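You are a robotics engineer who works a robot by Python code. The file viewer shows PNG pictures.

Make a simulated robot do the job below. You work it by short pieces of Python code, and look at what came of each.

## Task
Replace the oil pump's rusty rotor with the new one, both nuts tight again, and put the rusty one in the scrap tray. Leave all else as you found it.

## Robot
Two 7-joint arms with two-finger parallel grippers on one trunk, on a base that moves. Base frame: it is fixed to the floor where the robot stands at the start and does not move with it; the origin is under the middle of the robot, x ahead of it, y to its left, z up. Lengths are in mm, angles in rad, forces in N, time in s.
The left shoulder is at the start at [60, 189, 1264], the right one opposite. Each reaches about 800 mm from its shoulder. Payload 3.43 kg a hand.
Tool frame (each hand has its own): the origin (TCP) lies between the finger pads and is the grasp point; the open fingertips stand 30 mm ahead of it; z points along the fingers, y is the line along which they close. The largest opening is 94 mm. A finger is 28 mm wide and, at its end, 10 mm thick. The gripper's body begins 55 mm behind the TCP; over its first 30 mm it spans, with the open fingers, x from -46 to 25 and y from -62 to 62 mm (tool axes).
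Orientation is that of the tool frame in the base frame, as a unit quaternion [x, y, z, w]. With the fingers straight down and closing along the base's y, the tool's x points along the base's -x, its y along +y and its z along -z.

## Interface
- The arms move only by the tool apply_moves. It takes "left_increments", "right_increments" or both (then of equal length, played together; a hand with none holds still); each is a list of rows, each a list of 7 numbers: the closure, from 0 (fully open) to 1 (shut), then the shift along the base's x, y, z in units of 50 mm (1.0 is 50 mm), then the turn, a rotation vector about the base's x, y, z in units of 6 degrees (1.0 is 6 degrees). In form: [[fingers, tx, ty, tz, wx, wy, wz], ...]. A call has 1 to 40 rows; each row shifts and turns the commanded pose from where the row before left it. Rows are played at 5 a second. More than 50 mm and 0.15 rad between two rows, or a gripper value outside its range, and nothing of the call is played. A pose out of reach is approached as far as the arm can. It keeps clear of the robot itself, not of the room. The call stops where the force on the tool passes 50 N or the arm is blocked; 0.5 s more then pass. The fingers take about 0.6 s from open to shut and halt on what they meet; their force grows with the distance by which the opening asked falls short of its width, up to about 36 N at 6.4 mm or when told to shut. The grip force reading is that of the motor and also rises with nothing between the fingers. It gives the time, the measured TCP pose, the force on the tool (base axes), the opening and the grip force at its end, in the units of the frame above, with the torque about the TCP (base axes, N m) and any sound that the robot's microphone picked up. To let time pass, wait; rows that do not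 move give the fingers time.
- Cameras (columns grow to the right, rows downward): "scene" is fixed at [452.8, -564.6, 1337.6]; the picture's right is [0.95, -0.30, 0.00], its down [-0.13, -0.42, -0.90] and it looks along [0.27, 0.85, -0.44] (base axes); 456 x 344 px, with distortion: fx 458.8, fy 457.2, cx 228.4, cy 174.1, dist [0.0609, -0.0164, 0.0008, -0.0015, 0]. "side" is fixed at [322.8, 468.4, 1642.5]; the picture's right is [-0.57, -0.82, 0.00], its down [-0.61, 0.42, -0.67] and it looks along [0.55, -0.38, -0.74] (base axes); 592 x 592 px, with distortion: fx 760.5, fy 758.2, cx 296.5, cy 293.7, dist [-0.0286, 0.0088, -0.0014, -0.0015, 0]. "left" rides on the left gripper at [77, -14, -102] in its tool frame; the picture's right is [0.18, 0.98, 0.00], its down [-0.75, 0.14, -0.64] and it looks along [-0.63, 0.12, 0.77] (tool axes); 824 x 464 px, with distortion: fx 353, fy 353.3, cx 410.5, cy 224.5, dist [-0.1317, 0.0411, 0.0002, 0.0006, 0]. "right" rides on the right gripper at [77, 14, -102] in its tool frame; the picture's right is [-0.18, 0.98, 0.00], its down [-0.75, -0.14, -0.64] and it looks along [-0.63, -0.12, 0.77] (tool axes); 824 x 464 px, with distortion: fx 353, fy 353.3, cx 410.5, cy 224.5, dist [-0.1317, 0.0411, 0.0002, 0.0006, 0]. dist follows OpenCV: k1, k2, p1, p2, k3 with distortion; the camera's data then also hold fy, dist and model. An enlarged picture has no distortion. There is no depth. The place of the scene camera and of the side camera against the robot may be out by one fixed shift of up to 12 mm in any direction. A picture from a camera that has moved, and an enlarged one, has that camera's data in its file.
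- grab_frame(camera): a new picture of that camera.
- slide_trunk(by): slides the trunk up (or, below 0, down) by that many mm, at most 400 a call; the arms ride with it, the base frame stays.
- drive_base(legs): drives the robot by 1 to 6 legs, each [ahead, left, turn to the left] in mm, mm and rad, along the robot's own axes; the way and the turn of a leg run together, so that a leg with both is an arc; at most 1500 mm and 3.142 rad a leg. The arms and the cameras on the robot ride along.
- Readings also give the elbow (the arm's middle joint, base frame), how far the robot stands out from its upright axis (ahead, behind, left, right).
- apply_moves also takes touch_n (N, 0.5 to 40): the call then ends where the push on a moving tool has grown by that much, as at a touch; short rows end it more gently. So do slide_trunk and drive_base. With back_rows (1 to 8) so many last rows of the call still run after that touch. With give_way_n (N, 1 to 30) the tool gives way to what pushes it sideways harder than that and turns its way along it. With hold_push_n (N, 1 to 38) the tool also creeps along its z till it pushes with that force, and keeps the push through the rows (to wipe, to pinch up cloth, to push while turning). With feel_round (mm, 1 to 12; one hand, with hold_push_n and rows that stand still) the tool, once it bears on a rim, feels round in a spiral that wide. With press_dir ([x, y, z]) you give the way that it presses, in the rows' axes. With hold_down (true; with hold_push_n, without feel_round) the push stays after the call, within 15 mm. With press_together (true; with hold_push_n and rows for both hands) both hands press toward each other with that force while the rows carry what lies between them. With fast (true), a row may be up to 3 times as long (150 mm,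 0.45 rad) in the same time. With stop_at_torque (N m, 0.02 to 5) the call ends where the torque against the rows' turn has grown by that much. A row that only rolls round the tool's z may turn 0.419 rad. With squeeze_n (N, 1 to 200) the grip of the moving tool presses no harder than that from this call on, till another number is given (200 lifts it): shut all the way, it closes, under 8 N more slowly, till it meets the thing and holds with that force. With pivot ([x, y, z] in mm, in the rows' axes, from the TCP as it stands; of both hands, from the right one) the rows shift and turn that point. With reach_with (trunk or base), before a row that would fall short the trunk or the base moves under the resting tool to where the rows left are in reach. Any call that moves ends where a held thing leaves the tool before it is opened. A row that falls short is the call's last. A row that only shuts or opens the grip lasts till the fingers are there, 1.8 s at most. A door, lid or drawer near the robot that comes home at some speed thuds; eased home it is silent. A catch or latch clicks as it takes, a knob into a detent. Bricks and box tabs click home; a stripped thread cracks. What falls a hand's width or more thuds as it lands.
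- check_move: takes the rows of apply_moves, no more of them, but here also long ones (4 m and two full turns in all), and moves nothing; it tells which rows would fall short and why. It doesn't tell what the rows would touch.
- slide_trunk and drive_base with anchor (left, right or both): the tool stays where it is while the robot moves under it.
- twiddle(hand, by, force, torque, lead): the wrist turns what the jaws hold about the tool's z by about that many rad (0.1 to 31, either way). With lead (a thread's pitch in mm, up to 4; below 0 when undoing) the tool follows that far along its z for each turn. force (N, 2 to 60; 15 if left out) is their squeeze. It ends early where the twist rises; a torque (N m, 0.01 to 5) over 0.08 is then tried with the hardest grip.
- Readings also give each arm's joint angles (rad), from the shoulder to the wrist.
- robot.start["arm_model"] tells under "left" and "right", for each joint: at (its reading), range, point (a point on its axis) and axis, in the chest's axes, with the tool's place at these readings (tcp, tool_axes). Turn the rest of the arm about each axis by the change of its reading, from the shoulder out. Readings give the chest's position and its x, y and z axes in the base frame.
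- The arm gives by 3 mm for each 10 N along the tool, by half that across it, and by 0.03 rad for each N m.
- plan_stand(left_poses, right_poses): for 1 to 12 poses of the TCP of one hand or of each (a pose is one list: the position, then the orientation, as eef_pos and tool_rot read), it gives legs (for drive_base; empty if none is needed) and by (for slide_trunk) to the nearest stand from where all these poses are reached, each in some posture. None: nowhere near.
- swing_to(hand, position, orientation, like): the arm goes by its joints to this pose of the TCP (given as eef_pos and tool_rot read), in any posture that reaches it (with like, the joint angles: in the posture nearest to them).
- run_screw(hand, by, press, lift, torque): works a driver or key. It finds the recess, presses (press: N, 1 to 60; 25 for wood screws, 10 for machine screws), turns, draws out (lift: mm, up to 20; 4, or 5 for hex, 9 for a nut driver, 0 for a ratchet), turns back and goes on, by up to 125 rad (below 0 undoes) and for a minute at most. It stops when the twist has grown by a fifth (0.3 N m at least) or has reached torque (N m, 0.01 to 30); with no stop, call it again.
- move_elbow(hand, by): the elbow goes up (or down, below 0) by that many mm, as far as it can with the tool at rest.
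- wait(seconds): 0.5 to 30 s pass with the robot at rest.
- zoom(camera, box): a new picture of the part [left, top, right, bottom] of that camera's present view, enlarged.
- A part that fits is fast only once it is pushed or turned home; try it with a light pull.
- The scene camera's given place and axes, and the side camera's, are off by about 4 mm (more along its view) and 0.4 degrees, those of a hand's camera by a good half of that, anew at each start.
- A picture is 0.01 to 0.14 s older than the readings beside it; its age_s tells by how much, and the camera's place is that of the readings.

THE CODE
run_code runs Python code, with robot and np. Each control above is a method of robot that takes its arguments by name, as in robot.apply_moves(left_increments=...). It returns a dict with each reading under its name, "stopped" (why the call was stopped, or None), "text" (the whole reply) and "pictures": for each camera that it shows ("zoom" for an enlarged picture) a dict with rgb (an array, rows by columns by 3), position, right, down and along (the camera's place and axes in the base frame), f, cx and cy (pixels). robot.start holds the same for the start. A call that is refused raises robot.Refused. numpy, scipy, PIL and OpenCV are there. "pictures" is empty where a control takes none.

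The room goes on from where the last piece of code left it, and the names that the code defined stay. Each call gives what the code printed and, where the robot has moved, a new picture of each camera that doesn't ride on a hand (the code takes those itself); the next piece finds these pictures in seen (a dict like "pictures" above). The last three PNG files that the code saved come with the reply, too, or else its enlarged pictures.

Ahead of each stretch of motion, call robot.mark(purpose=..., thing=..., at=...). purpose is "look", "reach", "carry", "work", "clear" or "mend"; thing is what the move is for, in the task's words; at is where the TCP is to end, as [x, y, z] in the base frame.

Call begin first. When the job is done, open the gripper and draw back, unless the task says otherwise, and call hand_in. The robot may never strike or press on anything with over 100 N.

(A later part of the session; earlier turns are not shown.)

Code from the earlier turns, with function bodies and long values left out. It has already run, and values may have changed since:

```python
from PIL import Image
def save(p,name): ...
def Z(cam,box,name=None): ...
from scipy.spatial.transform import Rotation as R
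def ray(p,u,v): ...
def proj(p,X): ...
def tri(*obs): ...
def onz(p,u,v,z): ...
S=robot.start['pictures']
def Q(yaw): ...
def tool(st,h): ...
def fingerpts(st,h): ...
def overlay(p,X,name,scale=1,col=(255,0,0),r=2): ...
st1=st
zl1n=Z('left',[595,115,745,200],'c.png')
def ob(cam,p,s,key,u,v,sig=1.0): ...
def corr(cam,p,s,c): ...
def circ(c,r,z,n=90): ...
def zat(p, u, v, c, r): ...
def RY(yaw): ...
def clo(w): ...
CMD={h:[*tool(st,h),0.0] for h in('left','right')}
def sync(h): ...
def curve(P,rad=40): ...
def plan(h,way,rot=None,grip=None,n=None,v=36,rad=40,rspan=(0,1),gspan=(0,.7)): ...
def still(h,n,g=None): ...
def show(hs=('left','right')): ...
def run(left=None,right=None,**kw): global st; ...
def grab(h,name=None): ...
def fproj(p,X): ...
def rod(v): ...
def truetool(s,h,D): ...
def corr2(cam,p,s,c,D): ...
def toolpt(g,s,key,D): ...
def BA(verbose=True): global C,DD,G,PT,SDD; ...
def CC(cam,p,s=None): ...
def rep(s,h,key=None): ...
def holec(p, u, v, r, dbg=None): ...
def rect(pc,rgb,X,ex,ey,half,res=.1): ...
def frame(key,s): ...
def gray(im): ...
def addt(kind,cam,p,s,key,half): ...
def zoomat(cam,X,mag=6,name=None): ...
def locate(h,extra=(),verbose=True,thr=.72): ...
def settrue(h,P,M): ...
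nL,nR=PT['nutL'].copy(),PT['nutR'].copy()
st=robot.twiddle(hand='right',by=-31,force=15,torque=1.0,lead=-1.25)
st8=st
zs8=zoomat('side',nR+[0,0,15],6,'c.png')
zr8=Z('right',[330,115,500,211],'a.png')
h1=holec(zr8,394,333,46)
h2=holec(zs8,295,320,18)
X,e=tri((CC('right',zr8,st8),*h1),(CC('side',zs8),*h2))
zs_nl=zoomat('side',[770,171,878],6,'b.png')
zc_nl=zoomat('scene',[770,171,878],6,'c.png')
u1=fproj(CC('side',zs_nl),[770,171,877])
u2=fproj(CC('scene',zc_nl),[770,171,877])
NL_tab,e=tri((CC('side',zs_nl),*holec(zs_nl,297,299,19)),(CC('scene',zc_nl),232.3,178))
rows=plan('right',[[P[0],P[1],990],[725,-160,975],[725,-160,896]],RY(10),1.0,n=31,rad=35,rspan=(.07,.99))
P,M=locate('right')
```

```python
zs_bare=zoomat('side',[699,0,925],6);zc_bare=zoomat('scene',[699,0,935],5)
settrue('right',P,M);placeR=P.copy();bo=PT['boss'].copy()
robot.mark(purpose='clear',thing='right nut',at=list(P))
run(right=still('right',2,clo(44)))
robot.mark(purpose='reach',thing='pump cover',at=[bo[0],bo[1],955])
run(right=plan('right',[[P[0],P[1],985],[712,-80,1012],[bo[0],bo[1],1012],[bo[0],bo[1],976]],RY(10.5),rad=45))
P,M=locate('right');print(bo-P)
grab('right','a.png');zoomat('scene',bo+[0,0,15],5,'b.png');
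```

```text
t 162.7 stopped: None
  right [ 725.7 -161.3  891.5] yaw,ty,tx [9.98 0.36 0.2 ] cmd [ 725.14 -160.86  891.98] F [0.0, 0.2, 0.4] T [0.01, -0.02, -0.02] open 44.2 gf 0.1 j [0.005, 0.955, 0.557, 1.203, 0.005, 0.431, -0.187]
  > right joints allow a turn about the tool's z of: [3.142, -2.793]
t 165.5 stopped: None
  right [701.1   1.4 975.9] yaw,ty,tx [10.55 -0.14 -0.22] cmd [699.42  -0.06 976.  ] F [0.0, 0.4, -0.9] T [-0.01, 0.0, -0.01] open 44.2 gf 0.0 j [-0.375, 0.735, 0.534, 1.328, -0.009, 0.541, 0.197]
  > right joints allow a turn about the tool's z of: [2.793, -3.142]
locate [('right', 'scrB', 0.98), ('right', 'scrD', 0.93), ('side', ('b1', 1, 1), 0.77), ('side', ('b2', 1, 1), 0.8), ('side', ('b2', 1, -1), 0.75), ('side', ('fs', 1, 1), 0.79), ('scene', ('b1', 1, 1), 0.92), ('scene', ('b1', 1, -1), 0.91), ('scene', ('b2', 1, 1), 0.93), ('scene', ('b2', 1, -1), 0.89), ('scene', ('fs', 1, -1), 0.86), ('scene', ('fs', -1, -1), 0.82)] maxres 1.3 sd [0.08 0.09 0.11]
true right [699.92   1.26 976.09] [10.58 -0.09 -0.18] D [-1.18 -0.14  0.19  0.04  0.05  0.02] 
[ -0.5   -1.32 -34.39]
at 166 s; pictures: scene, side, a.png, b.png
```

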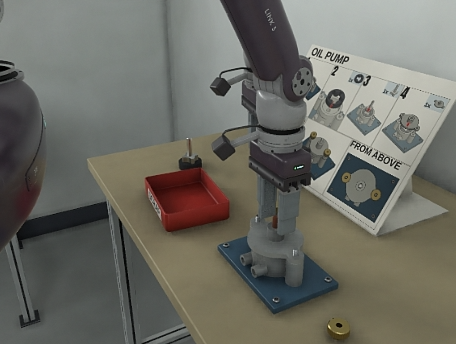

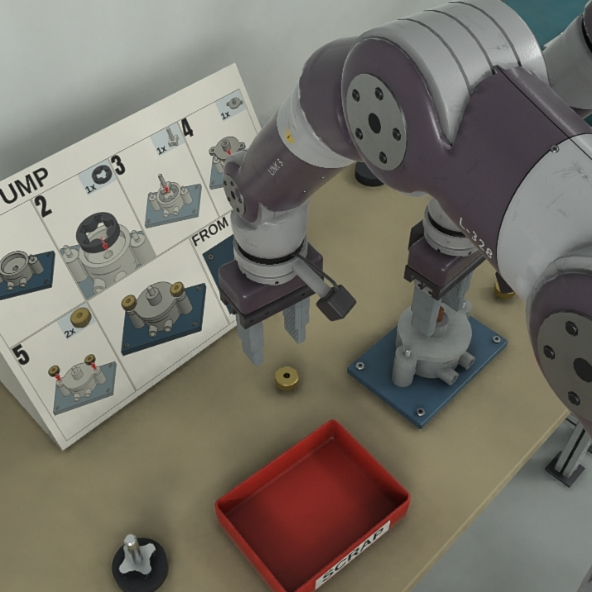

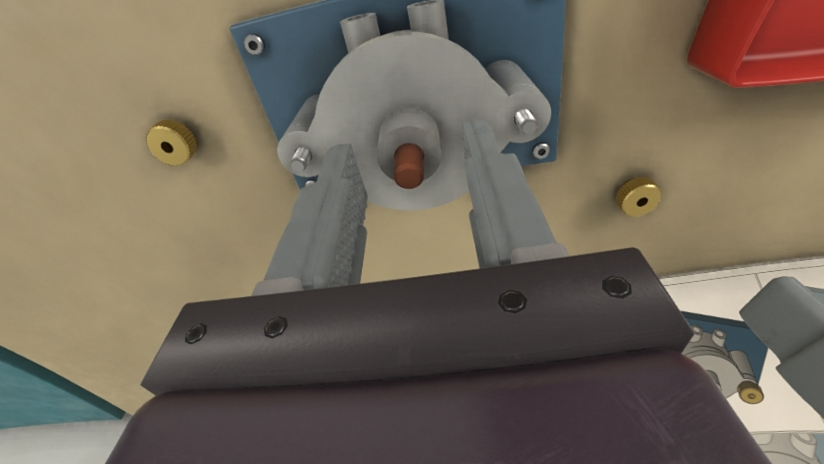

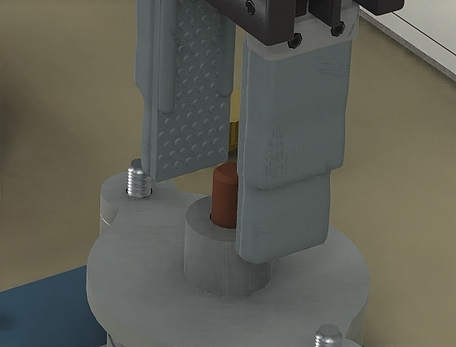

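```python
def blend(h,P,M,k=.5):
    CMD[h][0]=CMD[h][0]+k*(P-CMD[h][0]);CMD[h][1]=R.from_rotvec(k*(R.from_matrix(M)*CMD[h][1].inv()).as_rotvec())*CMD[h][1]
blend('right',P,M,.6)
rows=plan('right',[[bo[0],bo[1],965],[bo[0],bo[1],955]],RY(10.5),clo(38),n=4,gspan=(.3,1))
run(right=rows+still('right',3,1.0),squeeze_n=30)
st9=st
P,M=locate('right');print(bo-P);coverP,coverM=P.copy(),M.copy()
zr9=Z('right',[220,0,620,225],'a.png');zc9=zoomat('scene',bo+[0,0,0],5,'b.png');zs9=zoomat('side',bo+[0,0,-10],6,'c.png')
```

```text
t 167.7 stopped: None
  right [699.3   0.4 954.7] yaw,ty,tx [10.55 -0.02 -0.23] cmd [699.42  -0.06 955.  ] F [-0.5, 0.1, 0.0] T [0.04, -0.02, 0.03] open 27.4 gf 28.5 j [-0.375, 0.784, 0.545, 1.304, -0.009, 0.51, 0.197]
  > right joints allow a turn about the tool's z of: [2.793, -3.142]
locate [('right', 'scrB', 0.99), ('right', 'scrC', 0.85), ('right', 'scrD', 0.94), ('side', ('b1', 1, 1), 0.79), ('side', ('b2', 1, 1), 0.79), ('side', ('b2', 1, -1), 0.75), ('scene', ('b1', 1, 1), 0.92), ('scene', ('b1', 1, -1), 0.91), ('scene', ('b2', 1, 1), 0.92), ('scene', ('b2', 1, -1), 0.91)] maxres 1.2 sd [0.09 0.09 0.12]
true right [698.23  -0.06 954.66] [10.57  0.07 -0.23] D [-1.07 -0.46 -0.04  0.    0.09  0.01] 
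[  1.18  -0.   -12.96]
at 168 s; pictures: scene, side, a.png, b.png, c.png
```

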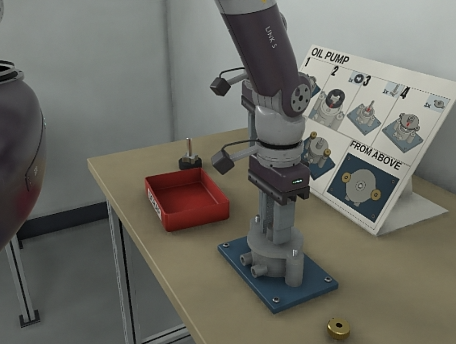

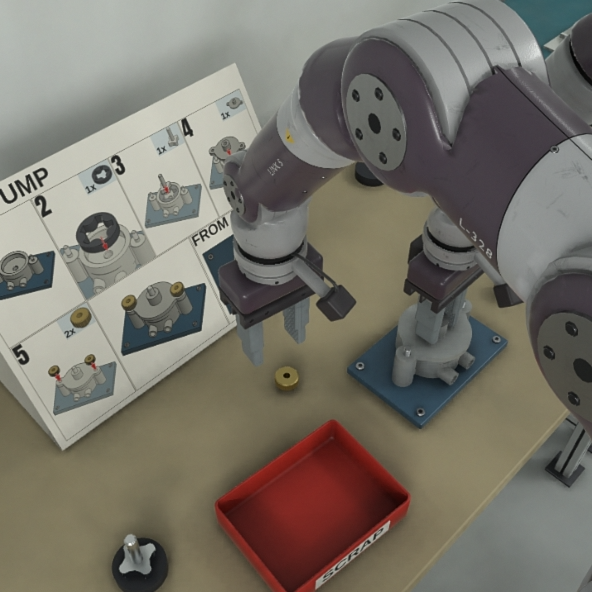

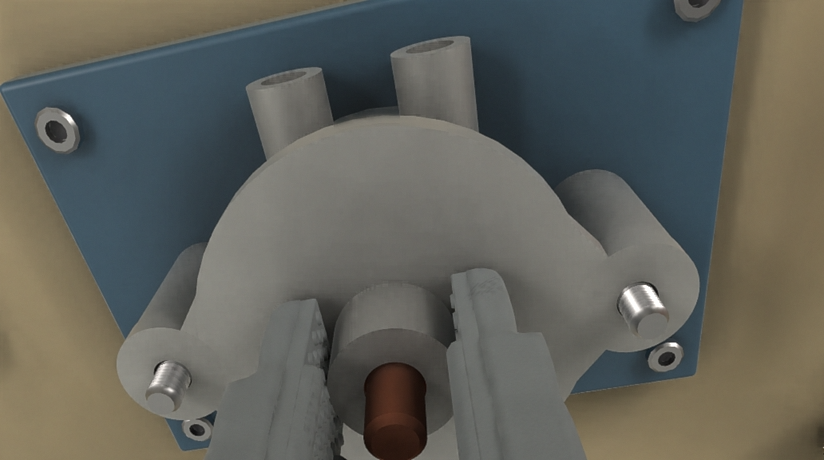

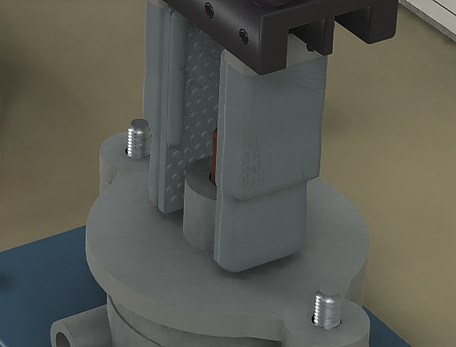

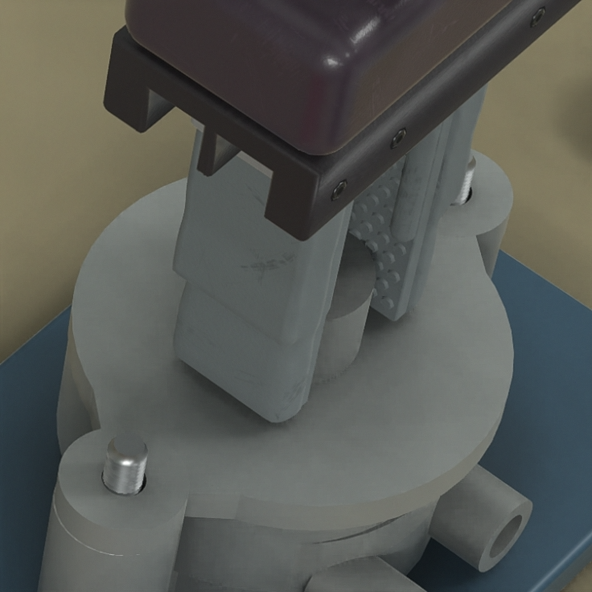

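```python
robot.mark(purpose='carry',thing='pump cover',at=[bo[0],bo[1],1015])
run(right=plan('right',[[bo[0],bo[1],1015]],n=14),touch_n=12)
st10=st
P,M=locate('right')
zr10=Z('right',[220,0,620,225],'a.png');zc10=zoomat('scene',bo+[0,0,0],4,'b.png');zs10=zoomat('side',bo+[0,0,-10],6,'c.png')
```

```text
t 171.1 stopped: None
  right [ 700.2    0.2 1015. ] yaw,ty,tx [10.55 -0.03 -0.34] cmd [ 699.42   -0.06 1015.  ] F [-0.5, 0.4, -2.4] T [-0.03, 0.0, 0.03] open 27.4 gf 28.3 j [-0.374, 0.642, 0.511, 1.375, -0.007, 0.614, 0.194]
  > right joints allow a turn about the tool's z of: [2.793, -3.142]
locate [('right', 'scrB', 0.97), ('side', ('b1', 1, 1), 0.8), ('side', ('b2', 1, 1), 0.82), ('scene', ('b1', 1, 1), 0.91), ('scene', ('b1', 1, -1), 0.86), ('scene', ('b2', 1, 1), 0.88), ('scene', ('b2', 1, -1), 0.88)] maxres 0.7 sd [0.12 0.15 0.14]
true right [ 700.18    0.24 1014.86] [10.53  0.06 -0.26] D [-0.02  0.04 -0.14  0.08  0.09 -0.03]
at 171 s; pictures: scene, side, a.png, b.png, c.png
```

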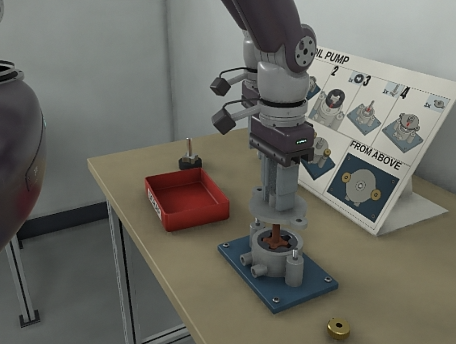

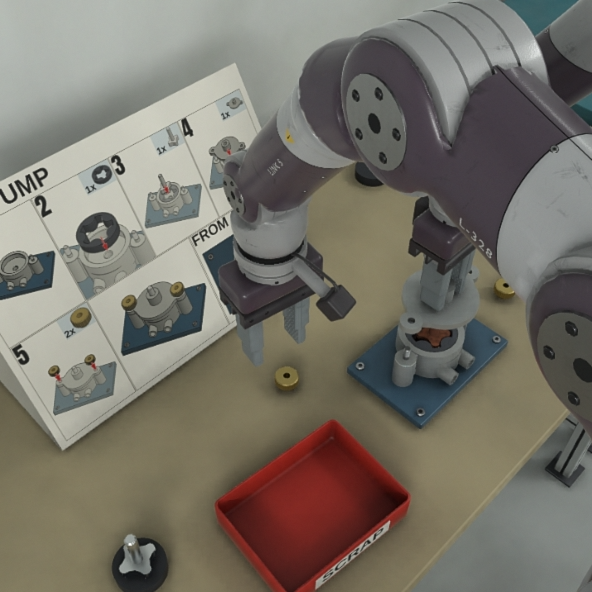

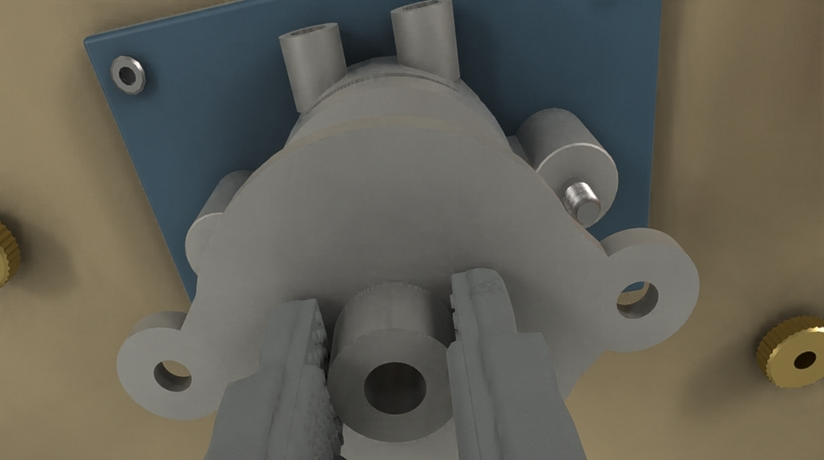

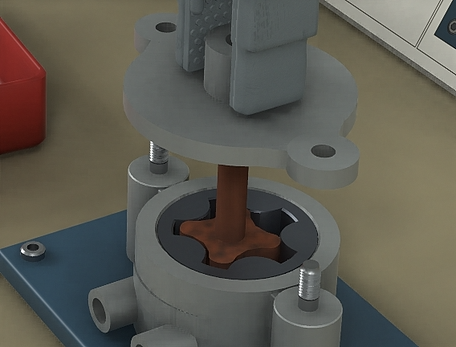

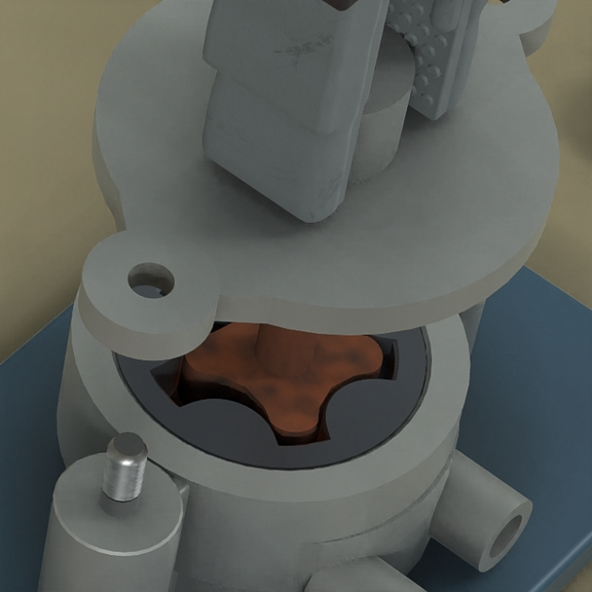

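```python
robot.mark(purpose='carry',thing='pump cover',at=[785,-195,1020])
rows=plan('right',[[785,-195,1020]],v=32)
print(robot.check_move(right_increments=rows)['text'])
run(right=rows);st11=st
zs11=zoomat('side',[699,0,920],6,'a.png');zc11=zoomat('scene',[699,0,925],6,'b.png')
EX,EY=np.array([0,-1.,0]),np.array([-1.,0,0])
sh=PT['shaft'].copy()
def top(cam,p,s,c,z,half=40,res=.125): return rect(CC(cam,p,s),p['rgb'],[c[0],c[1],z],EX,EY,half,res)
Image.fromarray(np.hstack([top('side',zs11,st,sh,913.3),top('scene',zc11,st,sh,913.3)])).save('c.png')
```

```text
every row is in reach
t 173.6 stopped: None
  right [ 786.4 -195.7 1021.5] yaw,ty,tx [10.55 -0.12 -0.1 ] cmd [ 785. -195. 1020.] F [0.5, 0.8, -1.9] T [0.02, 0.01, 0.0] open 27.4 gf 29.1 j [0.072, 0.826, 0.386, 1.143, -0.003, 0.782, -0.255]
  > right joints allow a turn about the tool's z of: [3.142, -2.618]
at 174 s; pictures: scene, side, a.png, b.png, c.png
```

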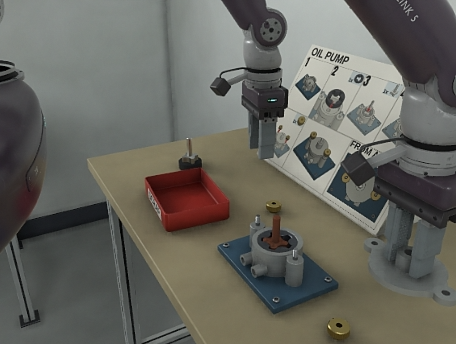

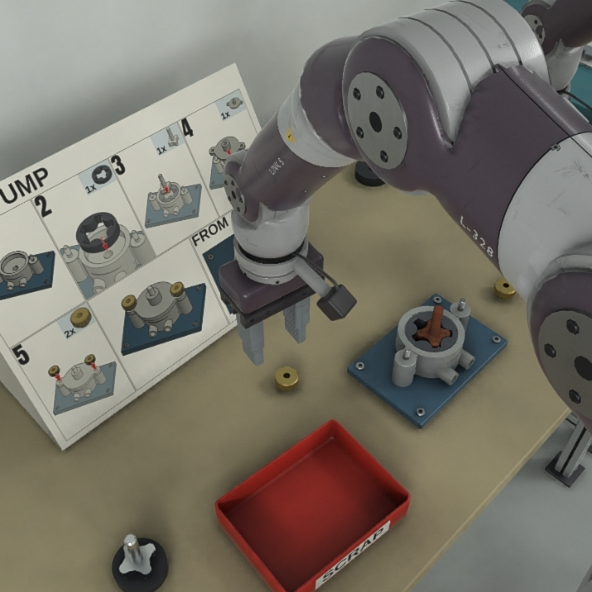

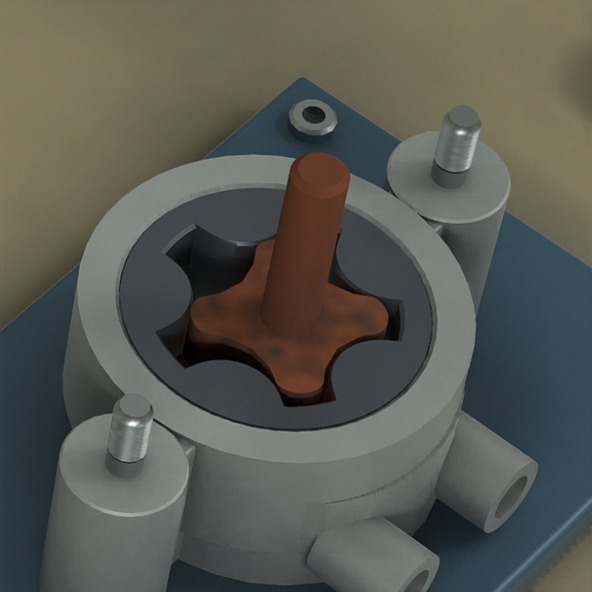

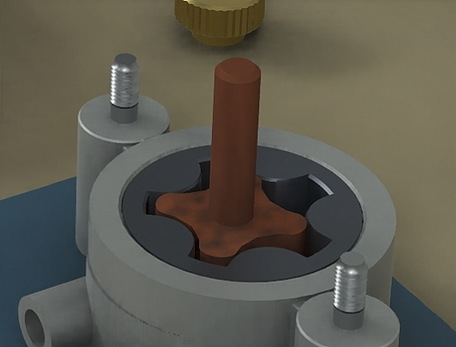

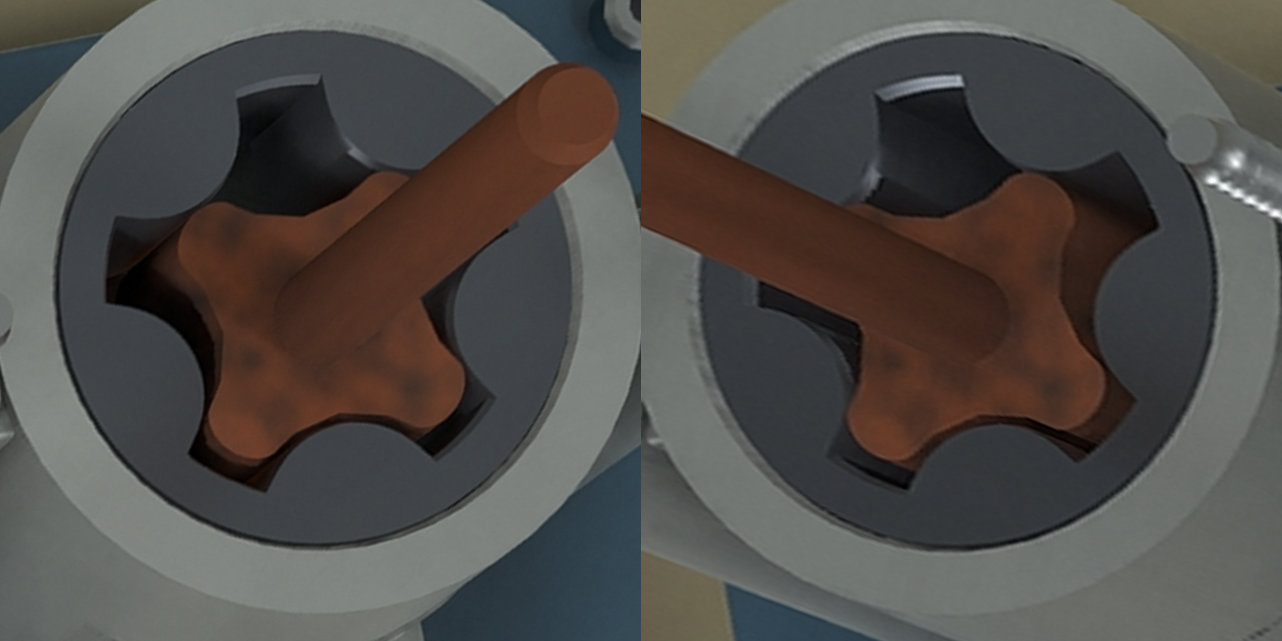

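```python
nw=PT['new'].copy()
zs_n=zoomat('side',nw-[0,0,40],6);zc_n=zoomat('scene',nw-[0,0,30],6)
ims=[top('side',zs_n,st,nw,889.6,25,.1),top('left',zl1n,st1,nw,889.6,25,.1),top('scene',zc_n,st,nw,889.6,25,.1)]
Image.fromarray(np.hstack(ims)).save('a.png')
ims2=[top('side',zs11,st,sh,913.4,25,.1),top('scene',zc11,st,sh,913.4,25,.1)]
Image.fromarray(np.hstack(ims2)).save('b.png')
print('studs',tri((CC('side',zs11),133,405),(CC('scene',zc11),124,59)),tri((CC('side',zs11),463,116),(CC('scene',zc11),353,259)))
print('shaft',tri((CC('side',zs11),321,171),(CC('scene',zc11),237.5,66)))
```

```text
studs (array([689.5 ,  53.47, 932.69]), [0.32, 0.32]) (array([709.44, -53.11, 932.42]), [0.07, 0.07])
shaft (array([699.69,   0.2 , 959.39]), [0.03, 0.03])
at 174 s; pictures: a.png, b.png
```

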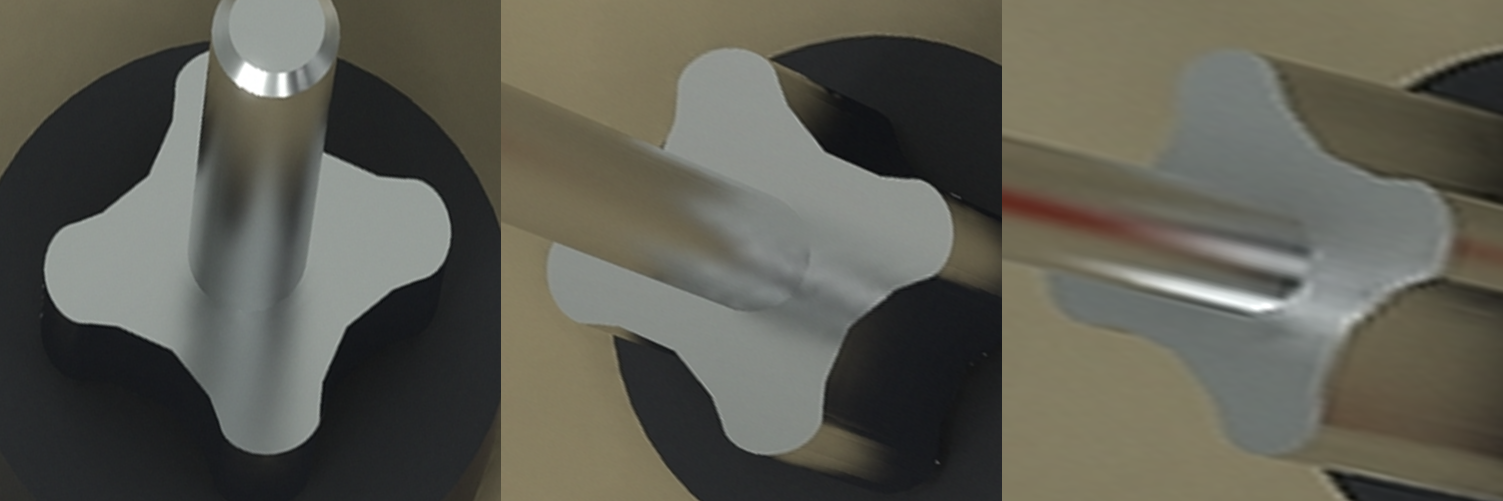

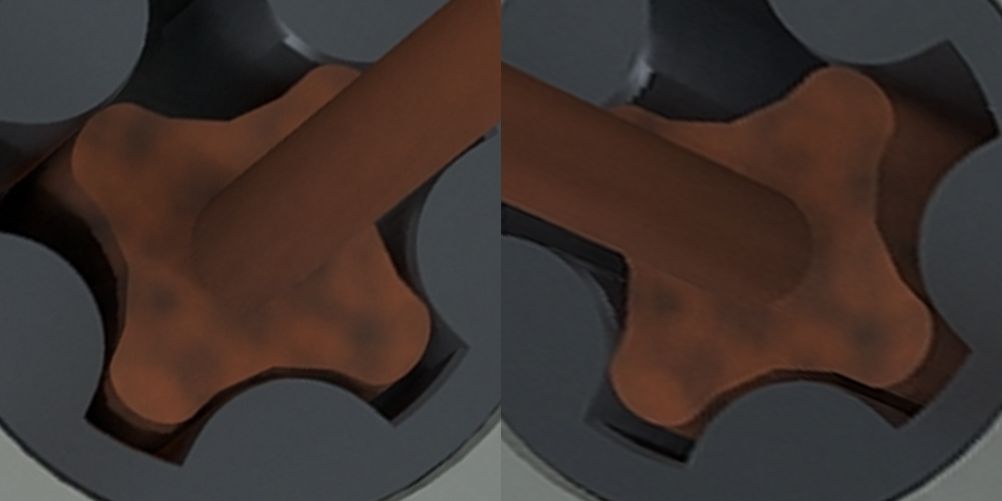

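```python
AX=np.array([699.6,0.05])
P,M=locate('left',verbose=False);blend('left',P,M,.5)
robot.mark(purpose='reach',thing='rusty rotor',at=[AX[0],AX[1],960])
rows=plan('left',[[AX[0],AX[1],1012],[AX[0],AX[1],980]],RY(0),clo(34),rad=30)
print(robot.check_move(left_increments=rows)['text'])
run(left=rows)
P,M=locate('left');print(AX-P[:2])
grab('left','a.png');zoomat('scene',[699,0,945],5,'b.png');
```

```text
true left [ 750.47  199.39 1010.05] [-0.26 -0.2  -0.27] D [-0.83  0.79  1.05  0.08  0.03 -0.03] 
every row is in reach
t 176.6 stopped: None
  left [700.9  -0.9 980.4] yaw,ty,tx [-0.23  0.12 -0.34] cmd [699.6    0.05 980.  ] F [-0.8, 0.2, 0.1] T [0.0, 0.01, 0.0] open 33.9 gf 0.0 j [-0.487, 0.798, 0.478, 1.246, 0.007, 0.614, 0.48]
  > left joints allow a turn about the tool's z of: [3.491, -2.443]
locate [('left', 'scrA', 0.93), ('left', 'scrB', 0.94), ('left', 'scrC', 0.91), ('left', 'scrD', 0.89), ('side', ('b1', 1, 1), 0.94), ('side', ('b1', 1, -1), 0.82), ('side', ('b2', 1, 1), 0.85), ('side', ('b2', 1, -1), 0.81), ('scene', ('b1', 1, 1), 0.97), ('scene', ('b1', 1, -1), 0.93), ('scene', ('b2', 1, 1), 0.95), ('scene', ('b2', 1, -1), 0.94)] maxres 1.6 sd [0.08 0.09 0.12]
true left [699.49  -0.23 980.77] [-0.19  0.08 -0.29] D [-1.41  0.67  0.37  0.05 -0.04  0.03] 
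[0.11 0.28]
at 177 s; pictures: scene, side, a.png, b.png
```

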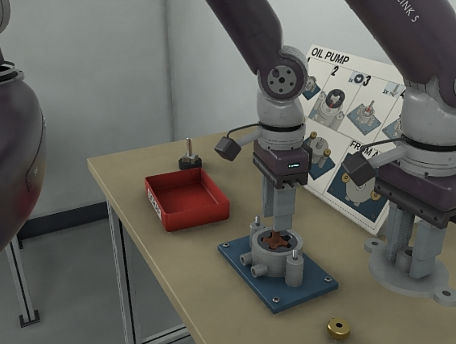

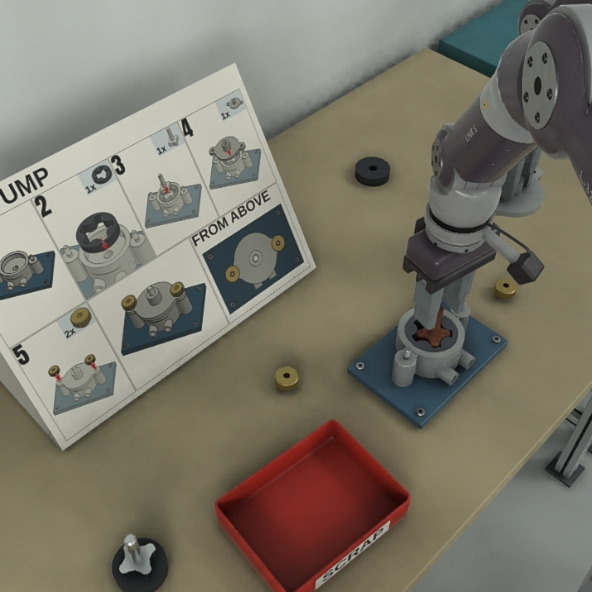

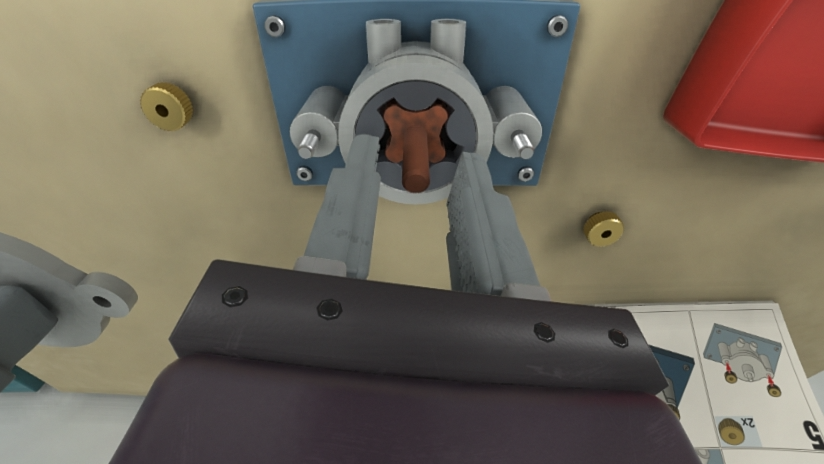

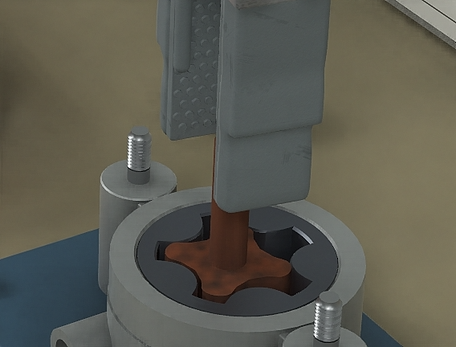

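```python
st12=st;zl12=zoomat('left',[702,0,913],3)
rows=plan('left',[[AX[0],AX[1],960]],RY(0),clo(24),n=4)
run(left=rows+still('left',3,1.0),squeeze_n=30)
st13=st;P,M=locate('left',verbose=False);rustP,rustM=P.copy(),M.copy()
zl13=Z('left',[275,70,555,228],'a.png');zs13=zoomat('side',[699,0,920],6)
robot.mark(purpose='carry',thing='rusty rotor',at=[AX[0],AX[1],1020])
run(left=plan('left',[[AX[0],AX[1],1020]],n=12),touch_n=12)
st14=st;P,M=locate('left',verbose=False)
zl14=Z('left',[275,30,555,188],'a.png');zc14=zoomat('scene',[699,0,935],5,'b.png');zs14=zoomat('side',[699,0,920],6,'c.png')
```

```text
t 178.9 stopped: None
  left [699.2  -0.3 959.2] yaw,ty,tx [-0.11  0.11  0.  ] cmd [699.6    0.05 960.  ] F [-0.7, 0.8, -0.9] T [0.05, -0.02, 0.01] open 11.2 gf 31.3 j [-0.492, 0.85, 0.483, 1.216, 0.0, 0.59, 0.49]
  > left joints allow a turn about the tool's z of: [3.491, -2.443]
true left [698.46  -0.59 960.15] [-0.18  0.11  0.03] D [-0.74 -0.29  0.95  0.03  0.   -0.06] 
t 182.2 stopped: None
  left [ 701.3    1.2 1021.1] yaw,ty,tx [-0.11  0.11 -0.11] cmd [ 699.6     0.05 1020.  ] F [0.6, 0.5, -2.2] T [0.0, -0.02, -0.04] open 11.2 gf 30.8 j [-0.485, 0.714, 0.454, 1.283, 0.002, 0.688, 0.482]
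  > left joints allow a turn about the tool's z of: [3.491, -2.443]
true left [ 701.18    0.81 1020.36] [-0.19  0.08 -0.1 ] D [-0.12 -0.39 -0.74  0.01 -0.04 -0.07]
at 182 s; pictures: scene, side, a.png, b.png, c.png
```

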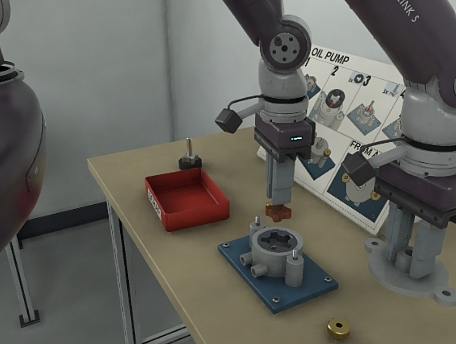

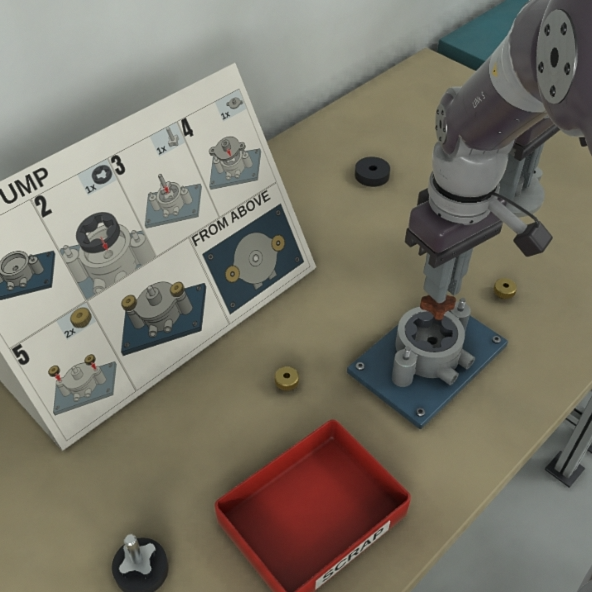

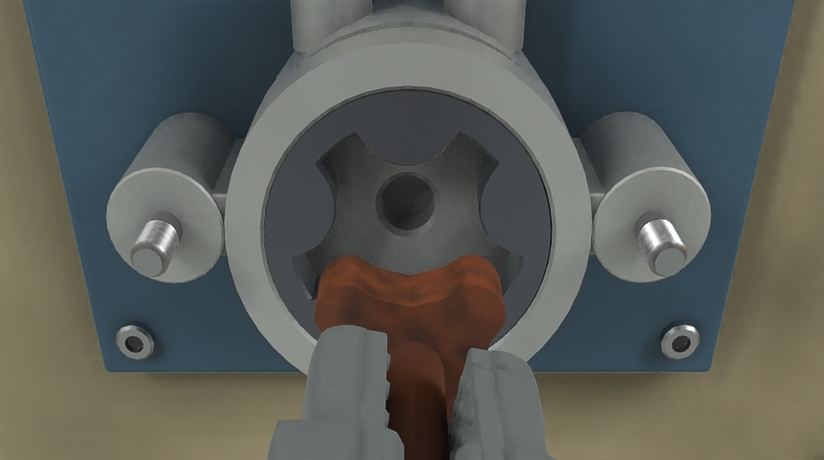

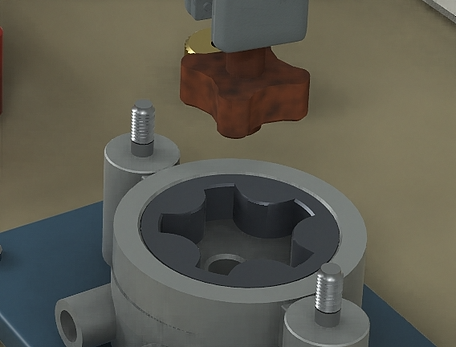

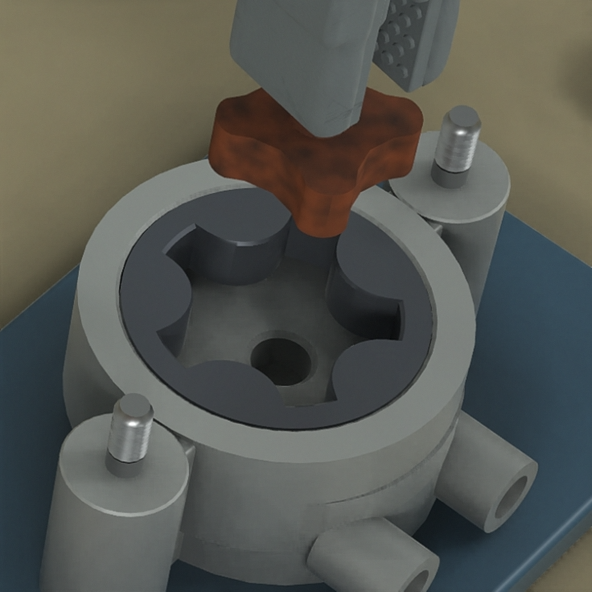

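```python
print('hole',tri((CC('left',zl14,st14),408,204.5),(CC('side',zs14),282.5,359.5)))
c=P+M@(rustM.T@(np.r_[AX,900]-rustP));print(c)
print('stub bottom z',zat(CC('scene',zc14),248,134.5,c,5.2)-(P[2]-rustP[2]))
sd_,sc_=CC('side',S['side']),CC('scene',S['scene'])
for u,v in((332,420),(410,497),(216,502)): print(onz(sd_,u,v,899))
for u,v in((230,203),(164,212),(200,168),(145,177)): print(onz(sc_,u,v,899))
zc14b=zoomat('scene',c,6);overlay(CC('scene',zc14b),np.vstack([circ(c,5,951.5,30)]),'a.png',2,r=1)
Image.fromarray(np.hstack([top('side',zs14,st,sh,913.3),top('left',zl14,st14,sh,899.5)])).save('b.png')
```

```text
hole (array([699.2 ,   0.1 , 899.31]), [0.09, 0.09])
[702.36   1.32 960.21]
stub bottom z 891.912572826514
[676.3  171.73 899.  ]
[551.94 160.29 899.  ]
[663.66 332.61 899.  ]
[675.75 163.56 899.  ]
[549.5  170.16 899.  ]
[660.52 332.95 899.  ]
[537.91 326.47 899.  ]
at 182 s; pictures: a.png, b.png
```

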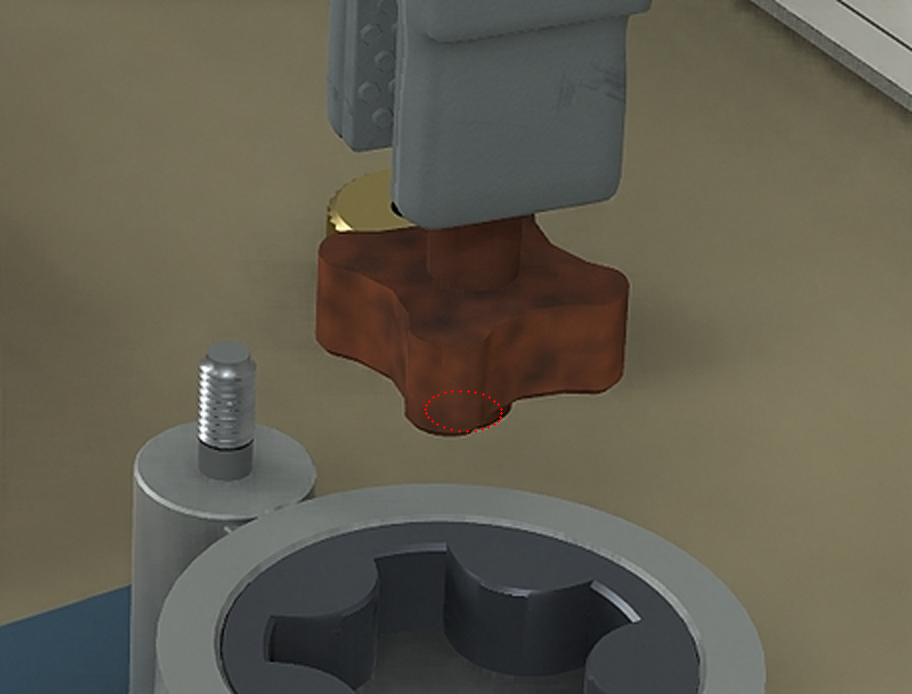

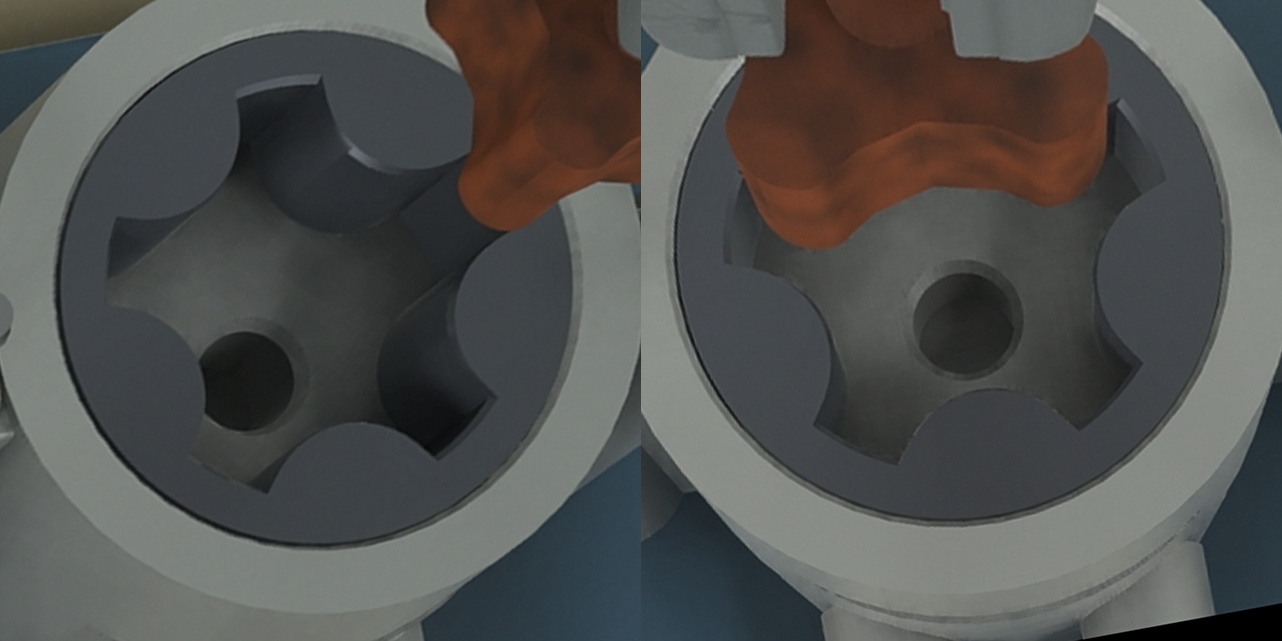

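```python
robot.mark(purpose='carry',thing='rusty rotor',at=[610,250,931])
rows=plan('left',[[610,250,1015],[610,250,937]],RY(25),rad=55)
print(robot.check_move(left_increments=rows)['text'])
run(left=rows)
run(left=[[1,0,0,-1.3/50,0,0,0]]*10,touch_n=2.5)
grab('left','a.png');zoomat('scene',[610,250,900],4,'b.png');zoomat('side',[610,250,890],4,'c.png');
```

```text
every row is in reach
t 186.0 stopped: None
  left [612.8 250.8 935.9] yaw,ty,tx [24.82 -0.07 -0.34] cmd [610. 250. 937.] F [-0.3, -0.8, -1.1] T [-0.01, 0.02, -0.01] open 11.3 gf 30.7 j [0.105, 0.539, 0.787, 1.662, 0.04, 0.148, 0.291]
  > left joints allow a turn about the tool's z of: [3.316, -2.618]
t 187.5 stopped: stopped in row 5 (left hand): the force on the tool changed by as much as was asked; the commanded pose now lies on the row's line, as far along as the tool got
  left [610.6 249.1 932.4] yaw,ty,tx [24.82 -0.19 -0.31] cmd [610.6 249.1 932.4] F [0.0, 0.2, -0.5] T [-0.02, -0.01, 0.0] open 11.3 gf 30.8 j [0.105, 0.552, 0.791, 1.653, 0.047, 0.14, 0.284]
  > left joints allow a turn about the tool's z of: [3.316, -2.618]
  > stopped in row 5 (left hand): the force on the tool changed by as much as was asked; the commanded pose now lies on the row's line, as far along as the tool got
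at 188 s; pictures: scene, side, a.png, b.png, c.png
```

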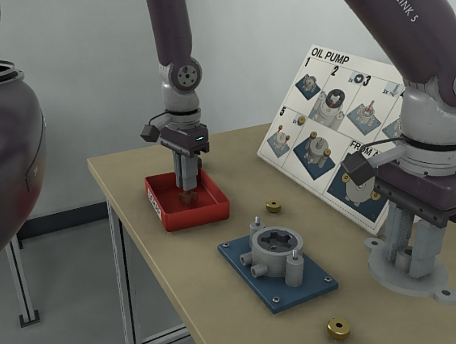

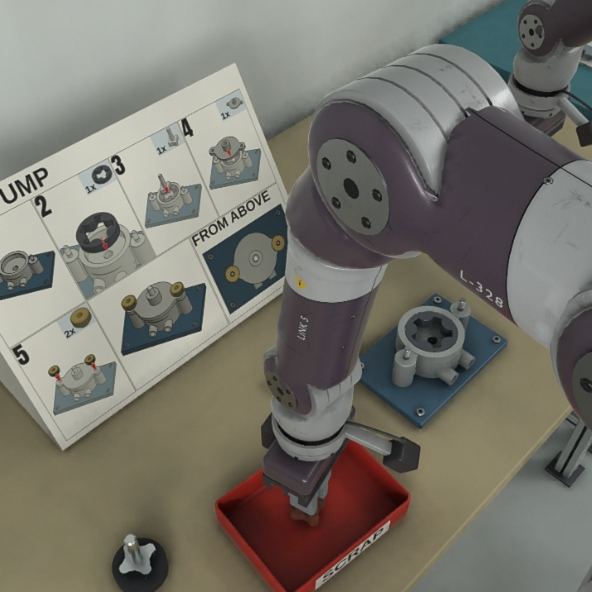

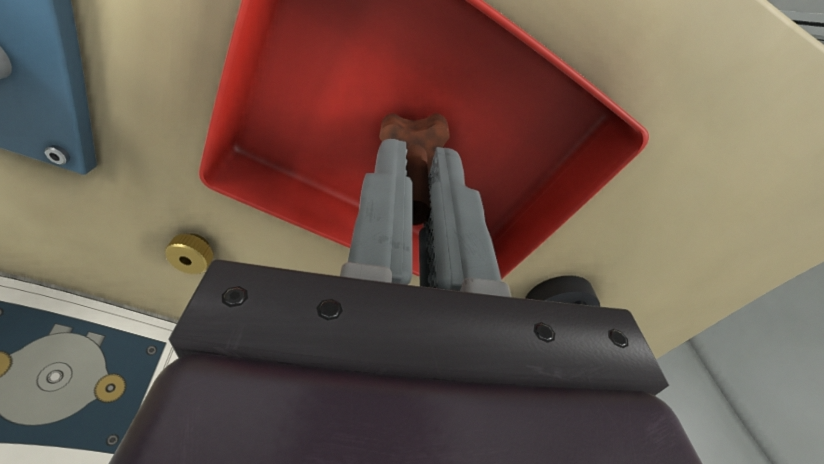

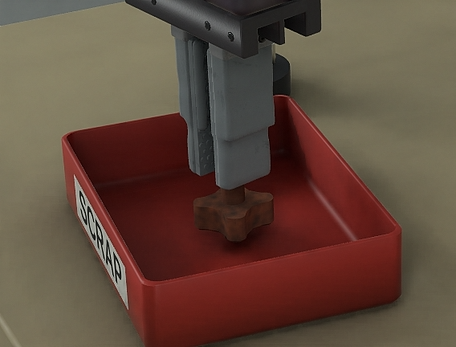

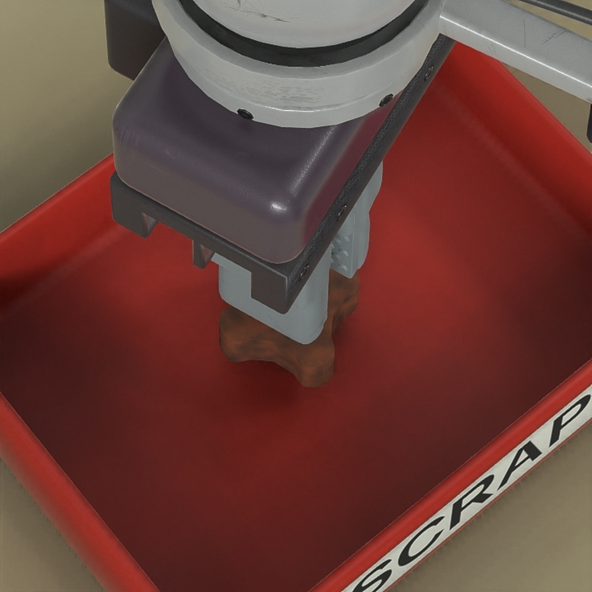

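```python
NW=np.array([659.85,428.25])
robot.mark(purpose='clear',thing='rusty rotor',at=list(CMD['left'][0]))
run(left=still('left',1,clo(20))+still('left',1,clo(36)))
robot.mark(purpose='reach',thing='new rotor',at=[NW[0],NW[1],936])
p0=CMD['left'][0]
rows=plan('left',[[p0[0],p0[1],995],[NW[0],NW[1],995],[NW[0],NW[1],957]],RY(43.4),rad=28,rspan=(.2,.9))
print(robot.check_move(left_increments=rows)['text'])
run(left=rows);st15=st
zl15=Z('left',[310,90,520,208],'a.png');zc15=zoomat('scene',[660,428,960],4,'b.png');zs15=zoomat('side',[660,428,900],5,'c.png')
P,M=locate('left')
print(fproj(CC('left',zl15,st),PT['new']))
```

```text
t 188.5 stopped: None
  left [610.5 248.6 932.7] yaw,ty,tx [24.82 -0.19 -0.31] cmd [610.6 249.1 932.4] F [-0.6, -0.7, 1.0] T [0.01, 0.0, -0.01] open 36.4 gf 0.1 j [0.101, 0.552, 0.789, 1.655, 0.038, 0.143, 0.293]
  > left joints allow a turn about the tool's z of: [3.316, -2.618]
every row is in reach
t 191.3 stopped: None
  left [658.8 429.5 958.2] yaw,ty,tx [43.33 -0.02  0.26] cmd [659.85 428.25 957.  ] F [-0.8, 0.2, 1.3] T [0.02, 0.0, 0.01] open 36.4 gf 0.0 j [0.522, 0.737, 0.571, 1.36, -0.01, 0.471, 0.246]
  > left joints allow a turn about the tool's z of: [3.142, -2.618]
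locate [('scene', ('b1', 1, 1), 0.79), ('scene', ('b1', 1, -1), 0.75), ('scene', ('b2', 1, 1), 0.78), ('scene', ('b2', 1, -1), 0.76)] maxres 0.6 sd [0.31 0.85 0.36]
true left [659.37 429.49 958.48] [43.32 -0.    0.27] D [ 0.57 -0.01  0.28  0.01  0.02 -0.  ] 
[399.99 350.26]
at 191 s; pictures: scene, side, a.png, b.png, c.png
```

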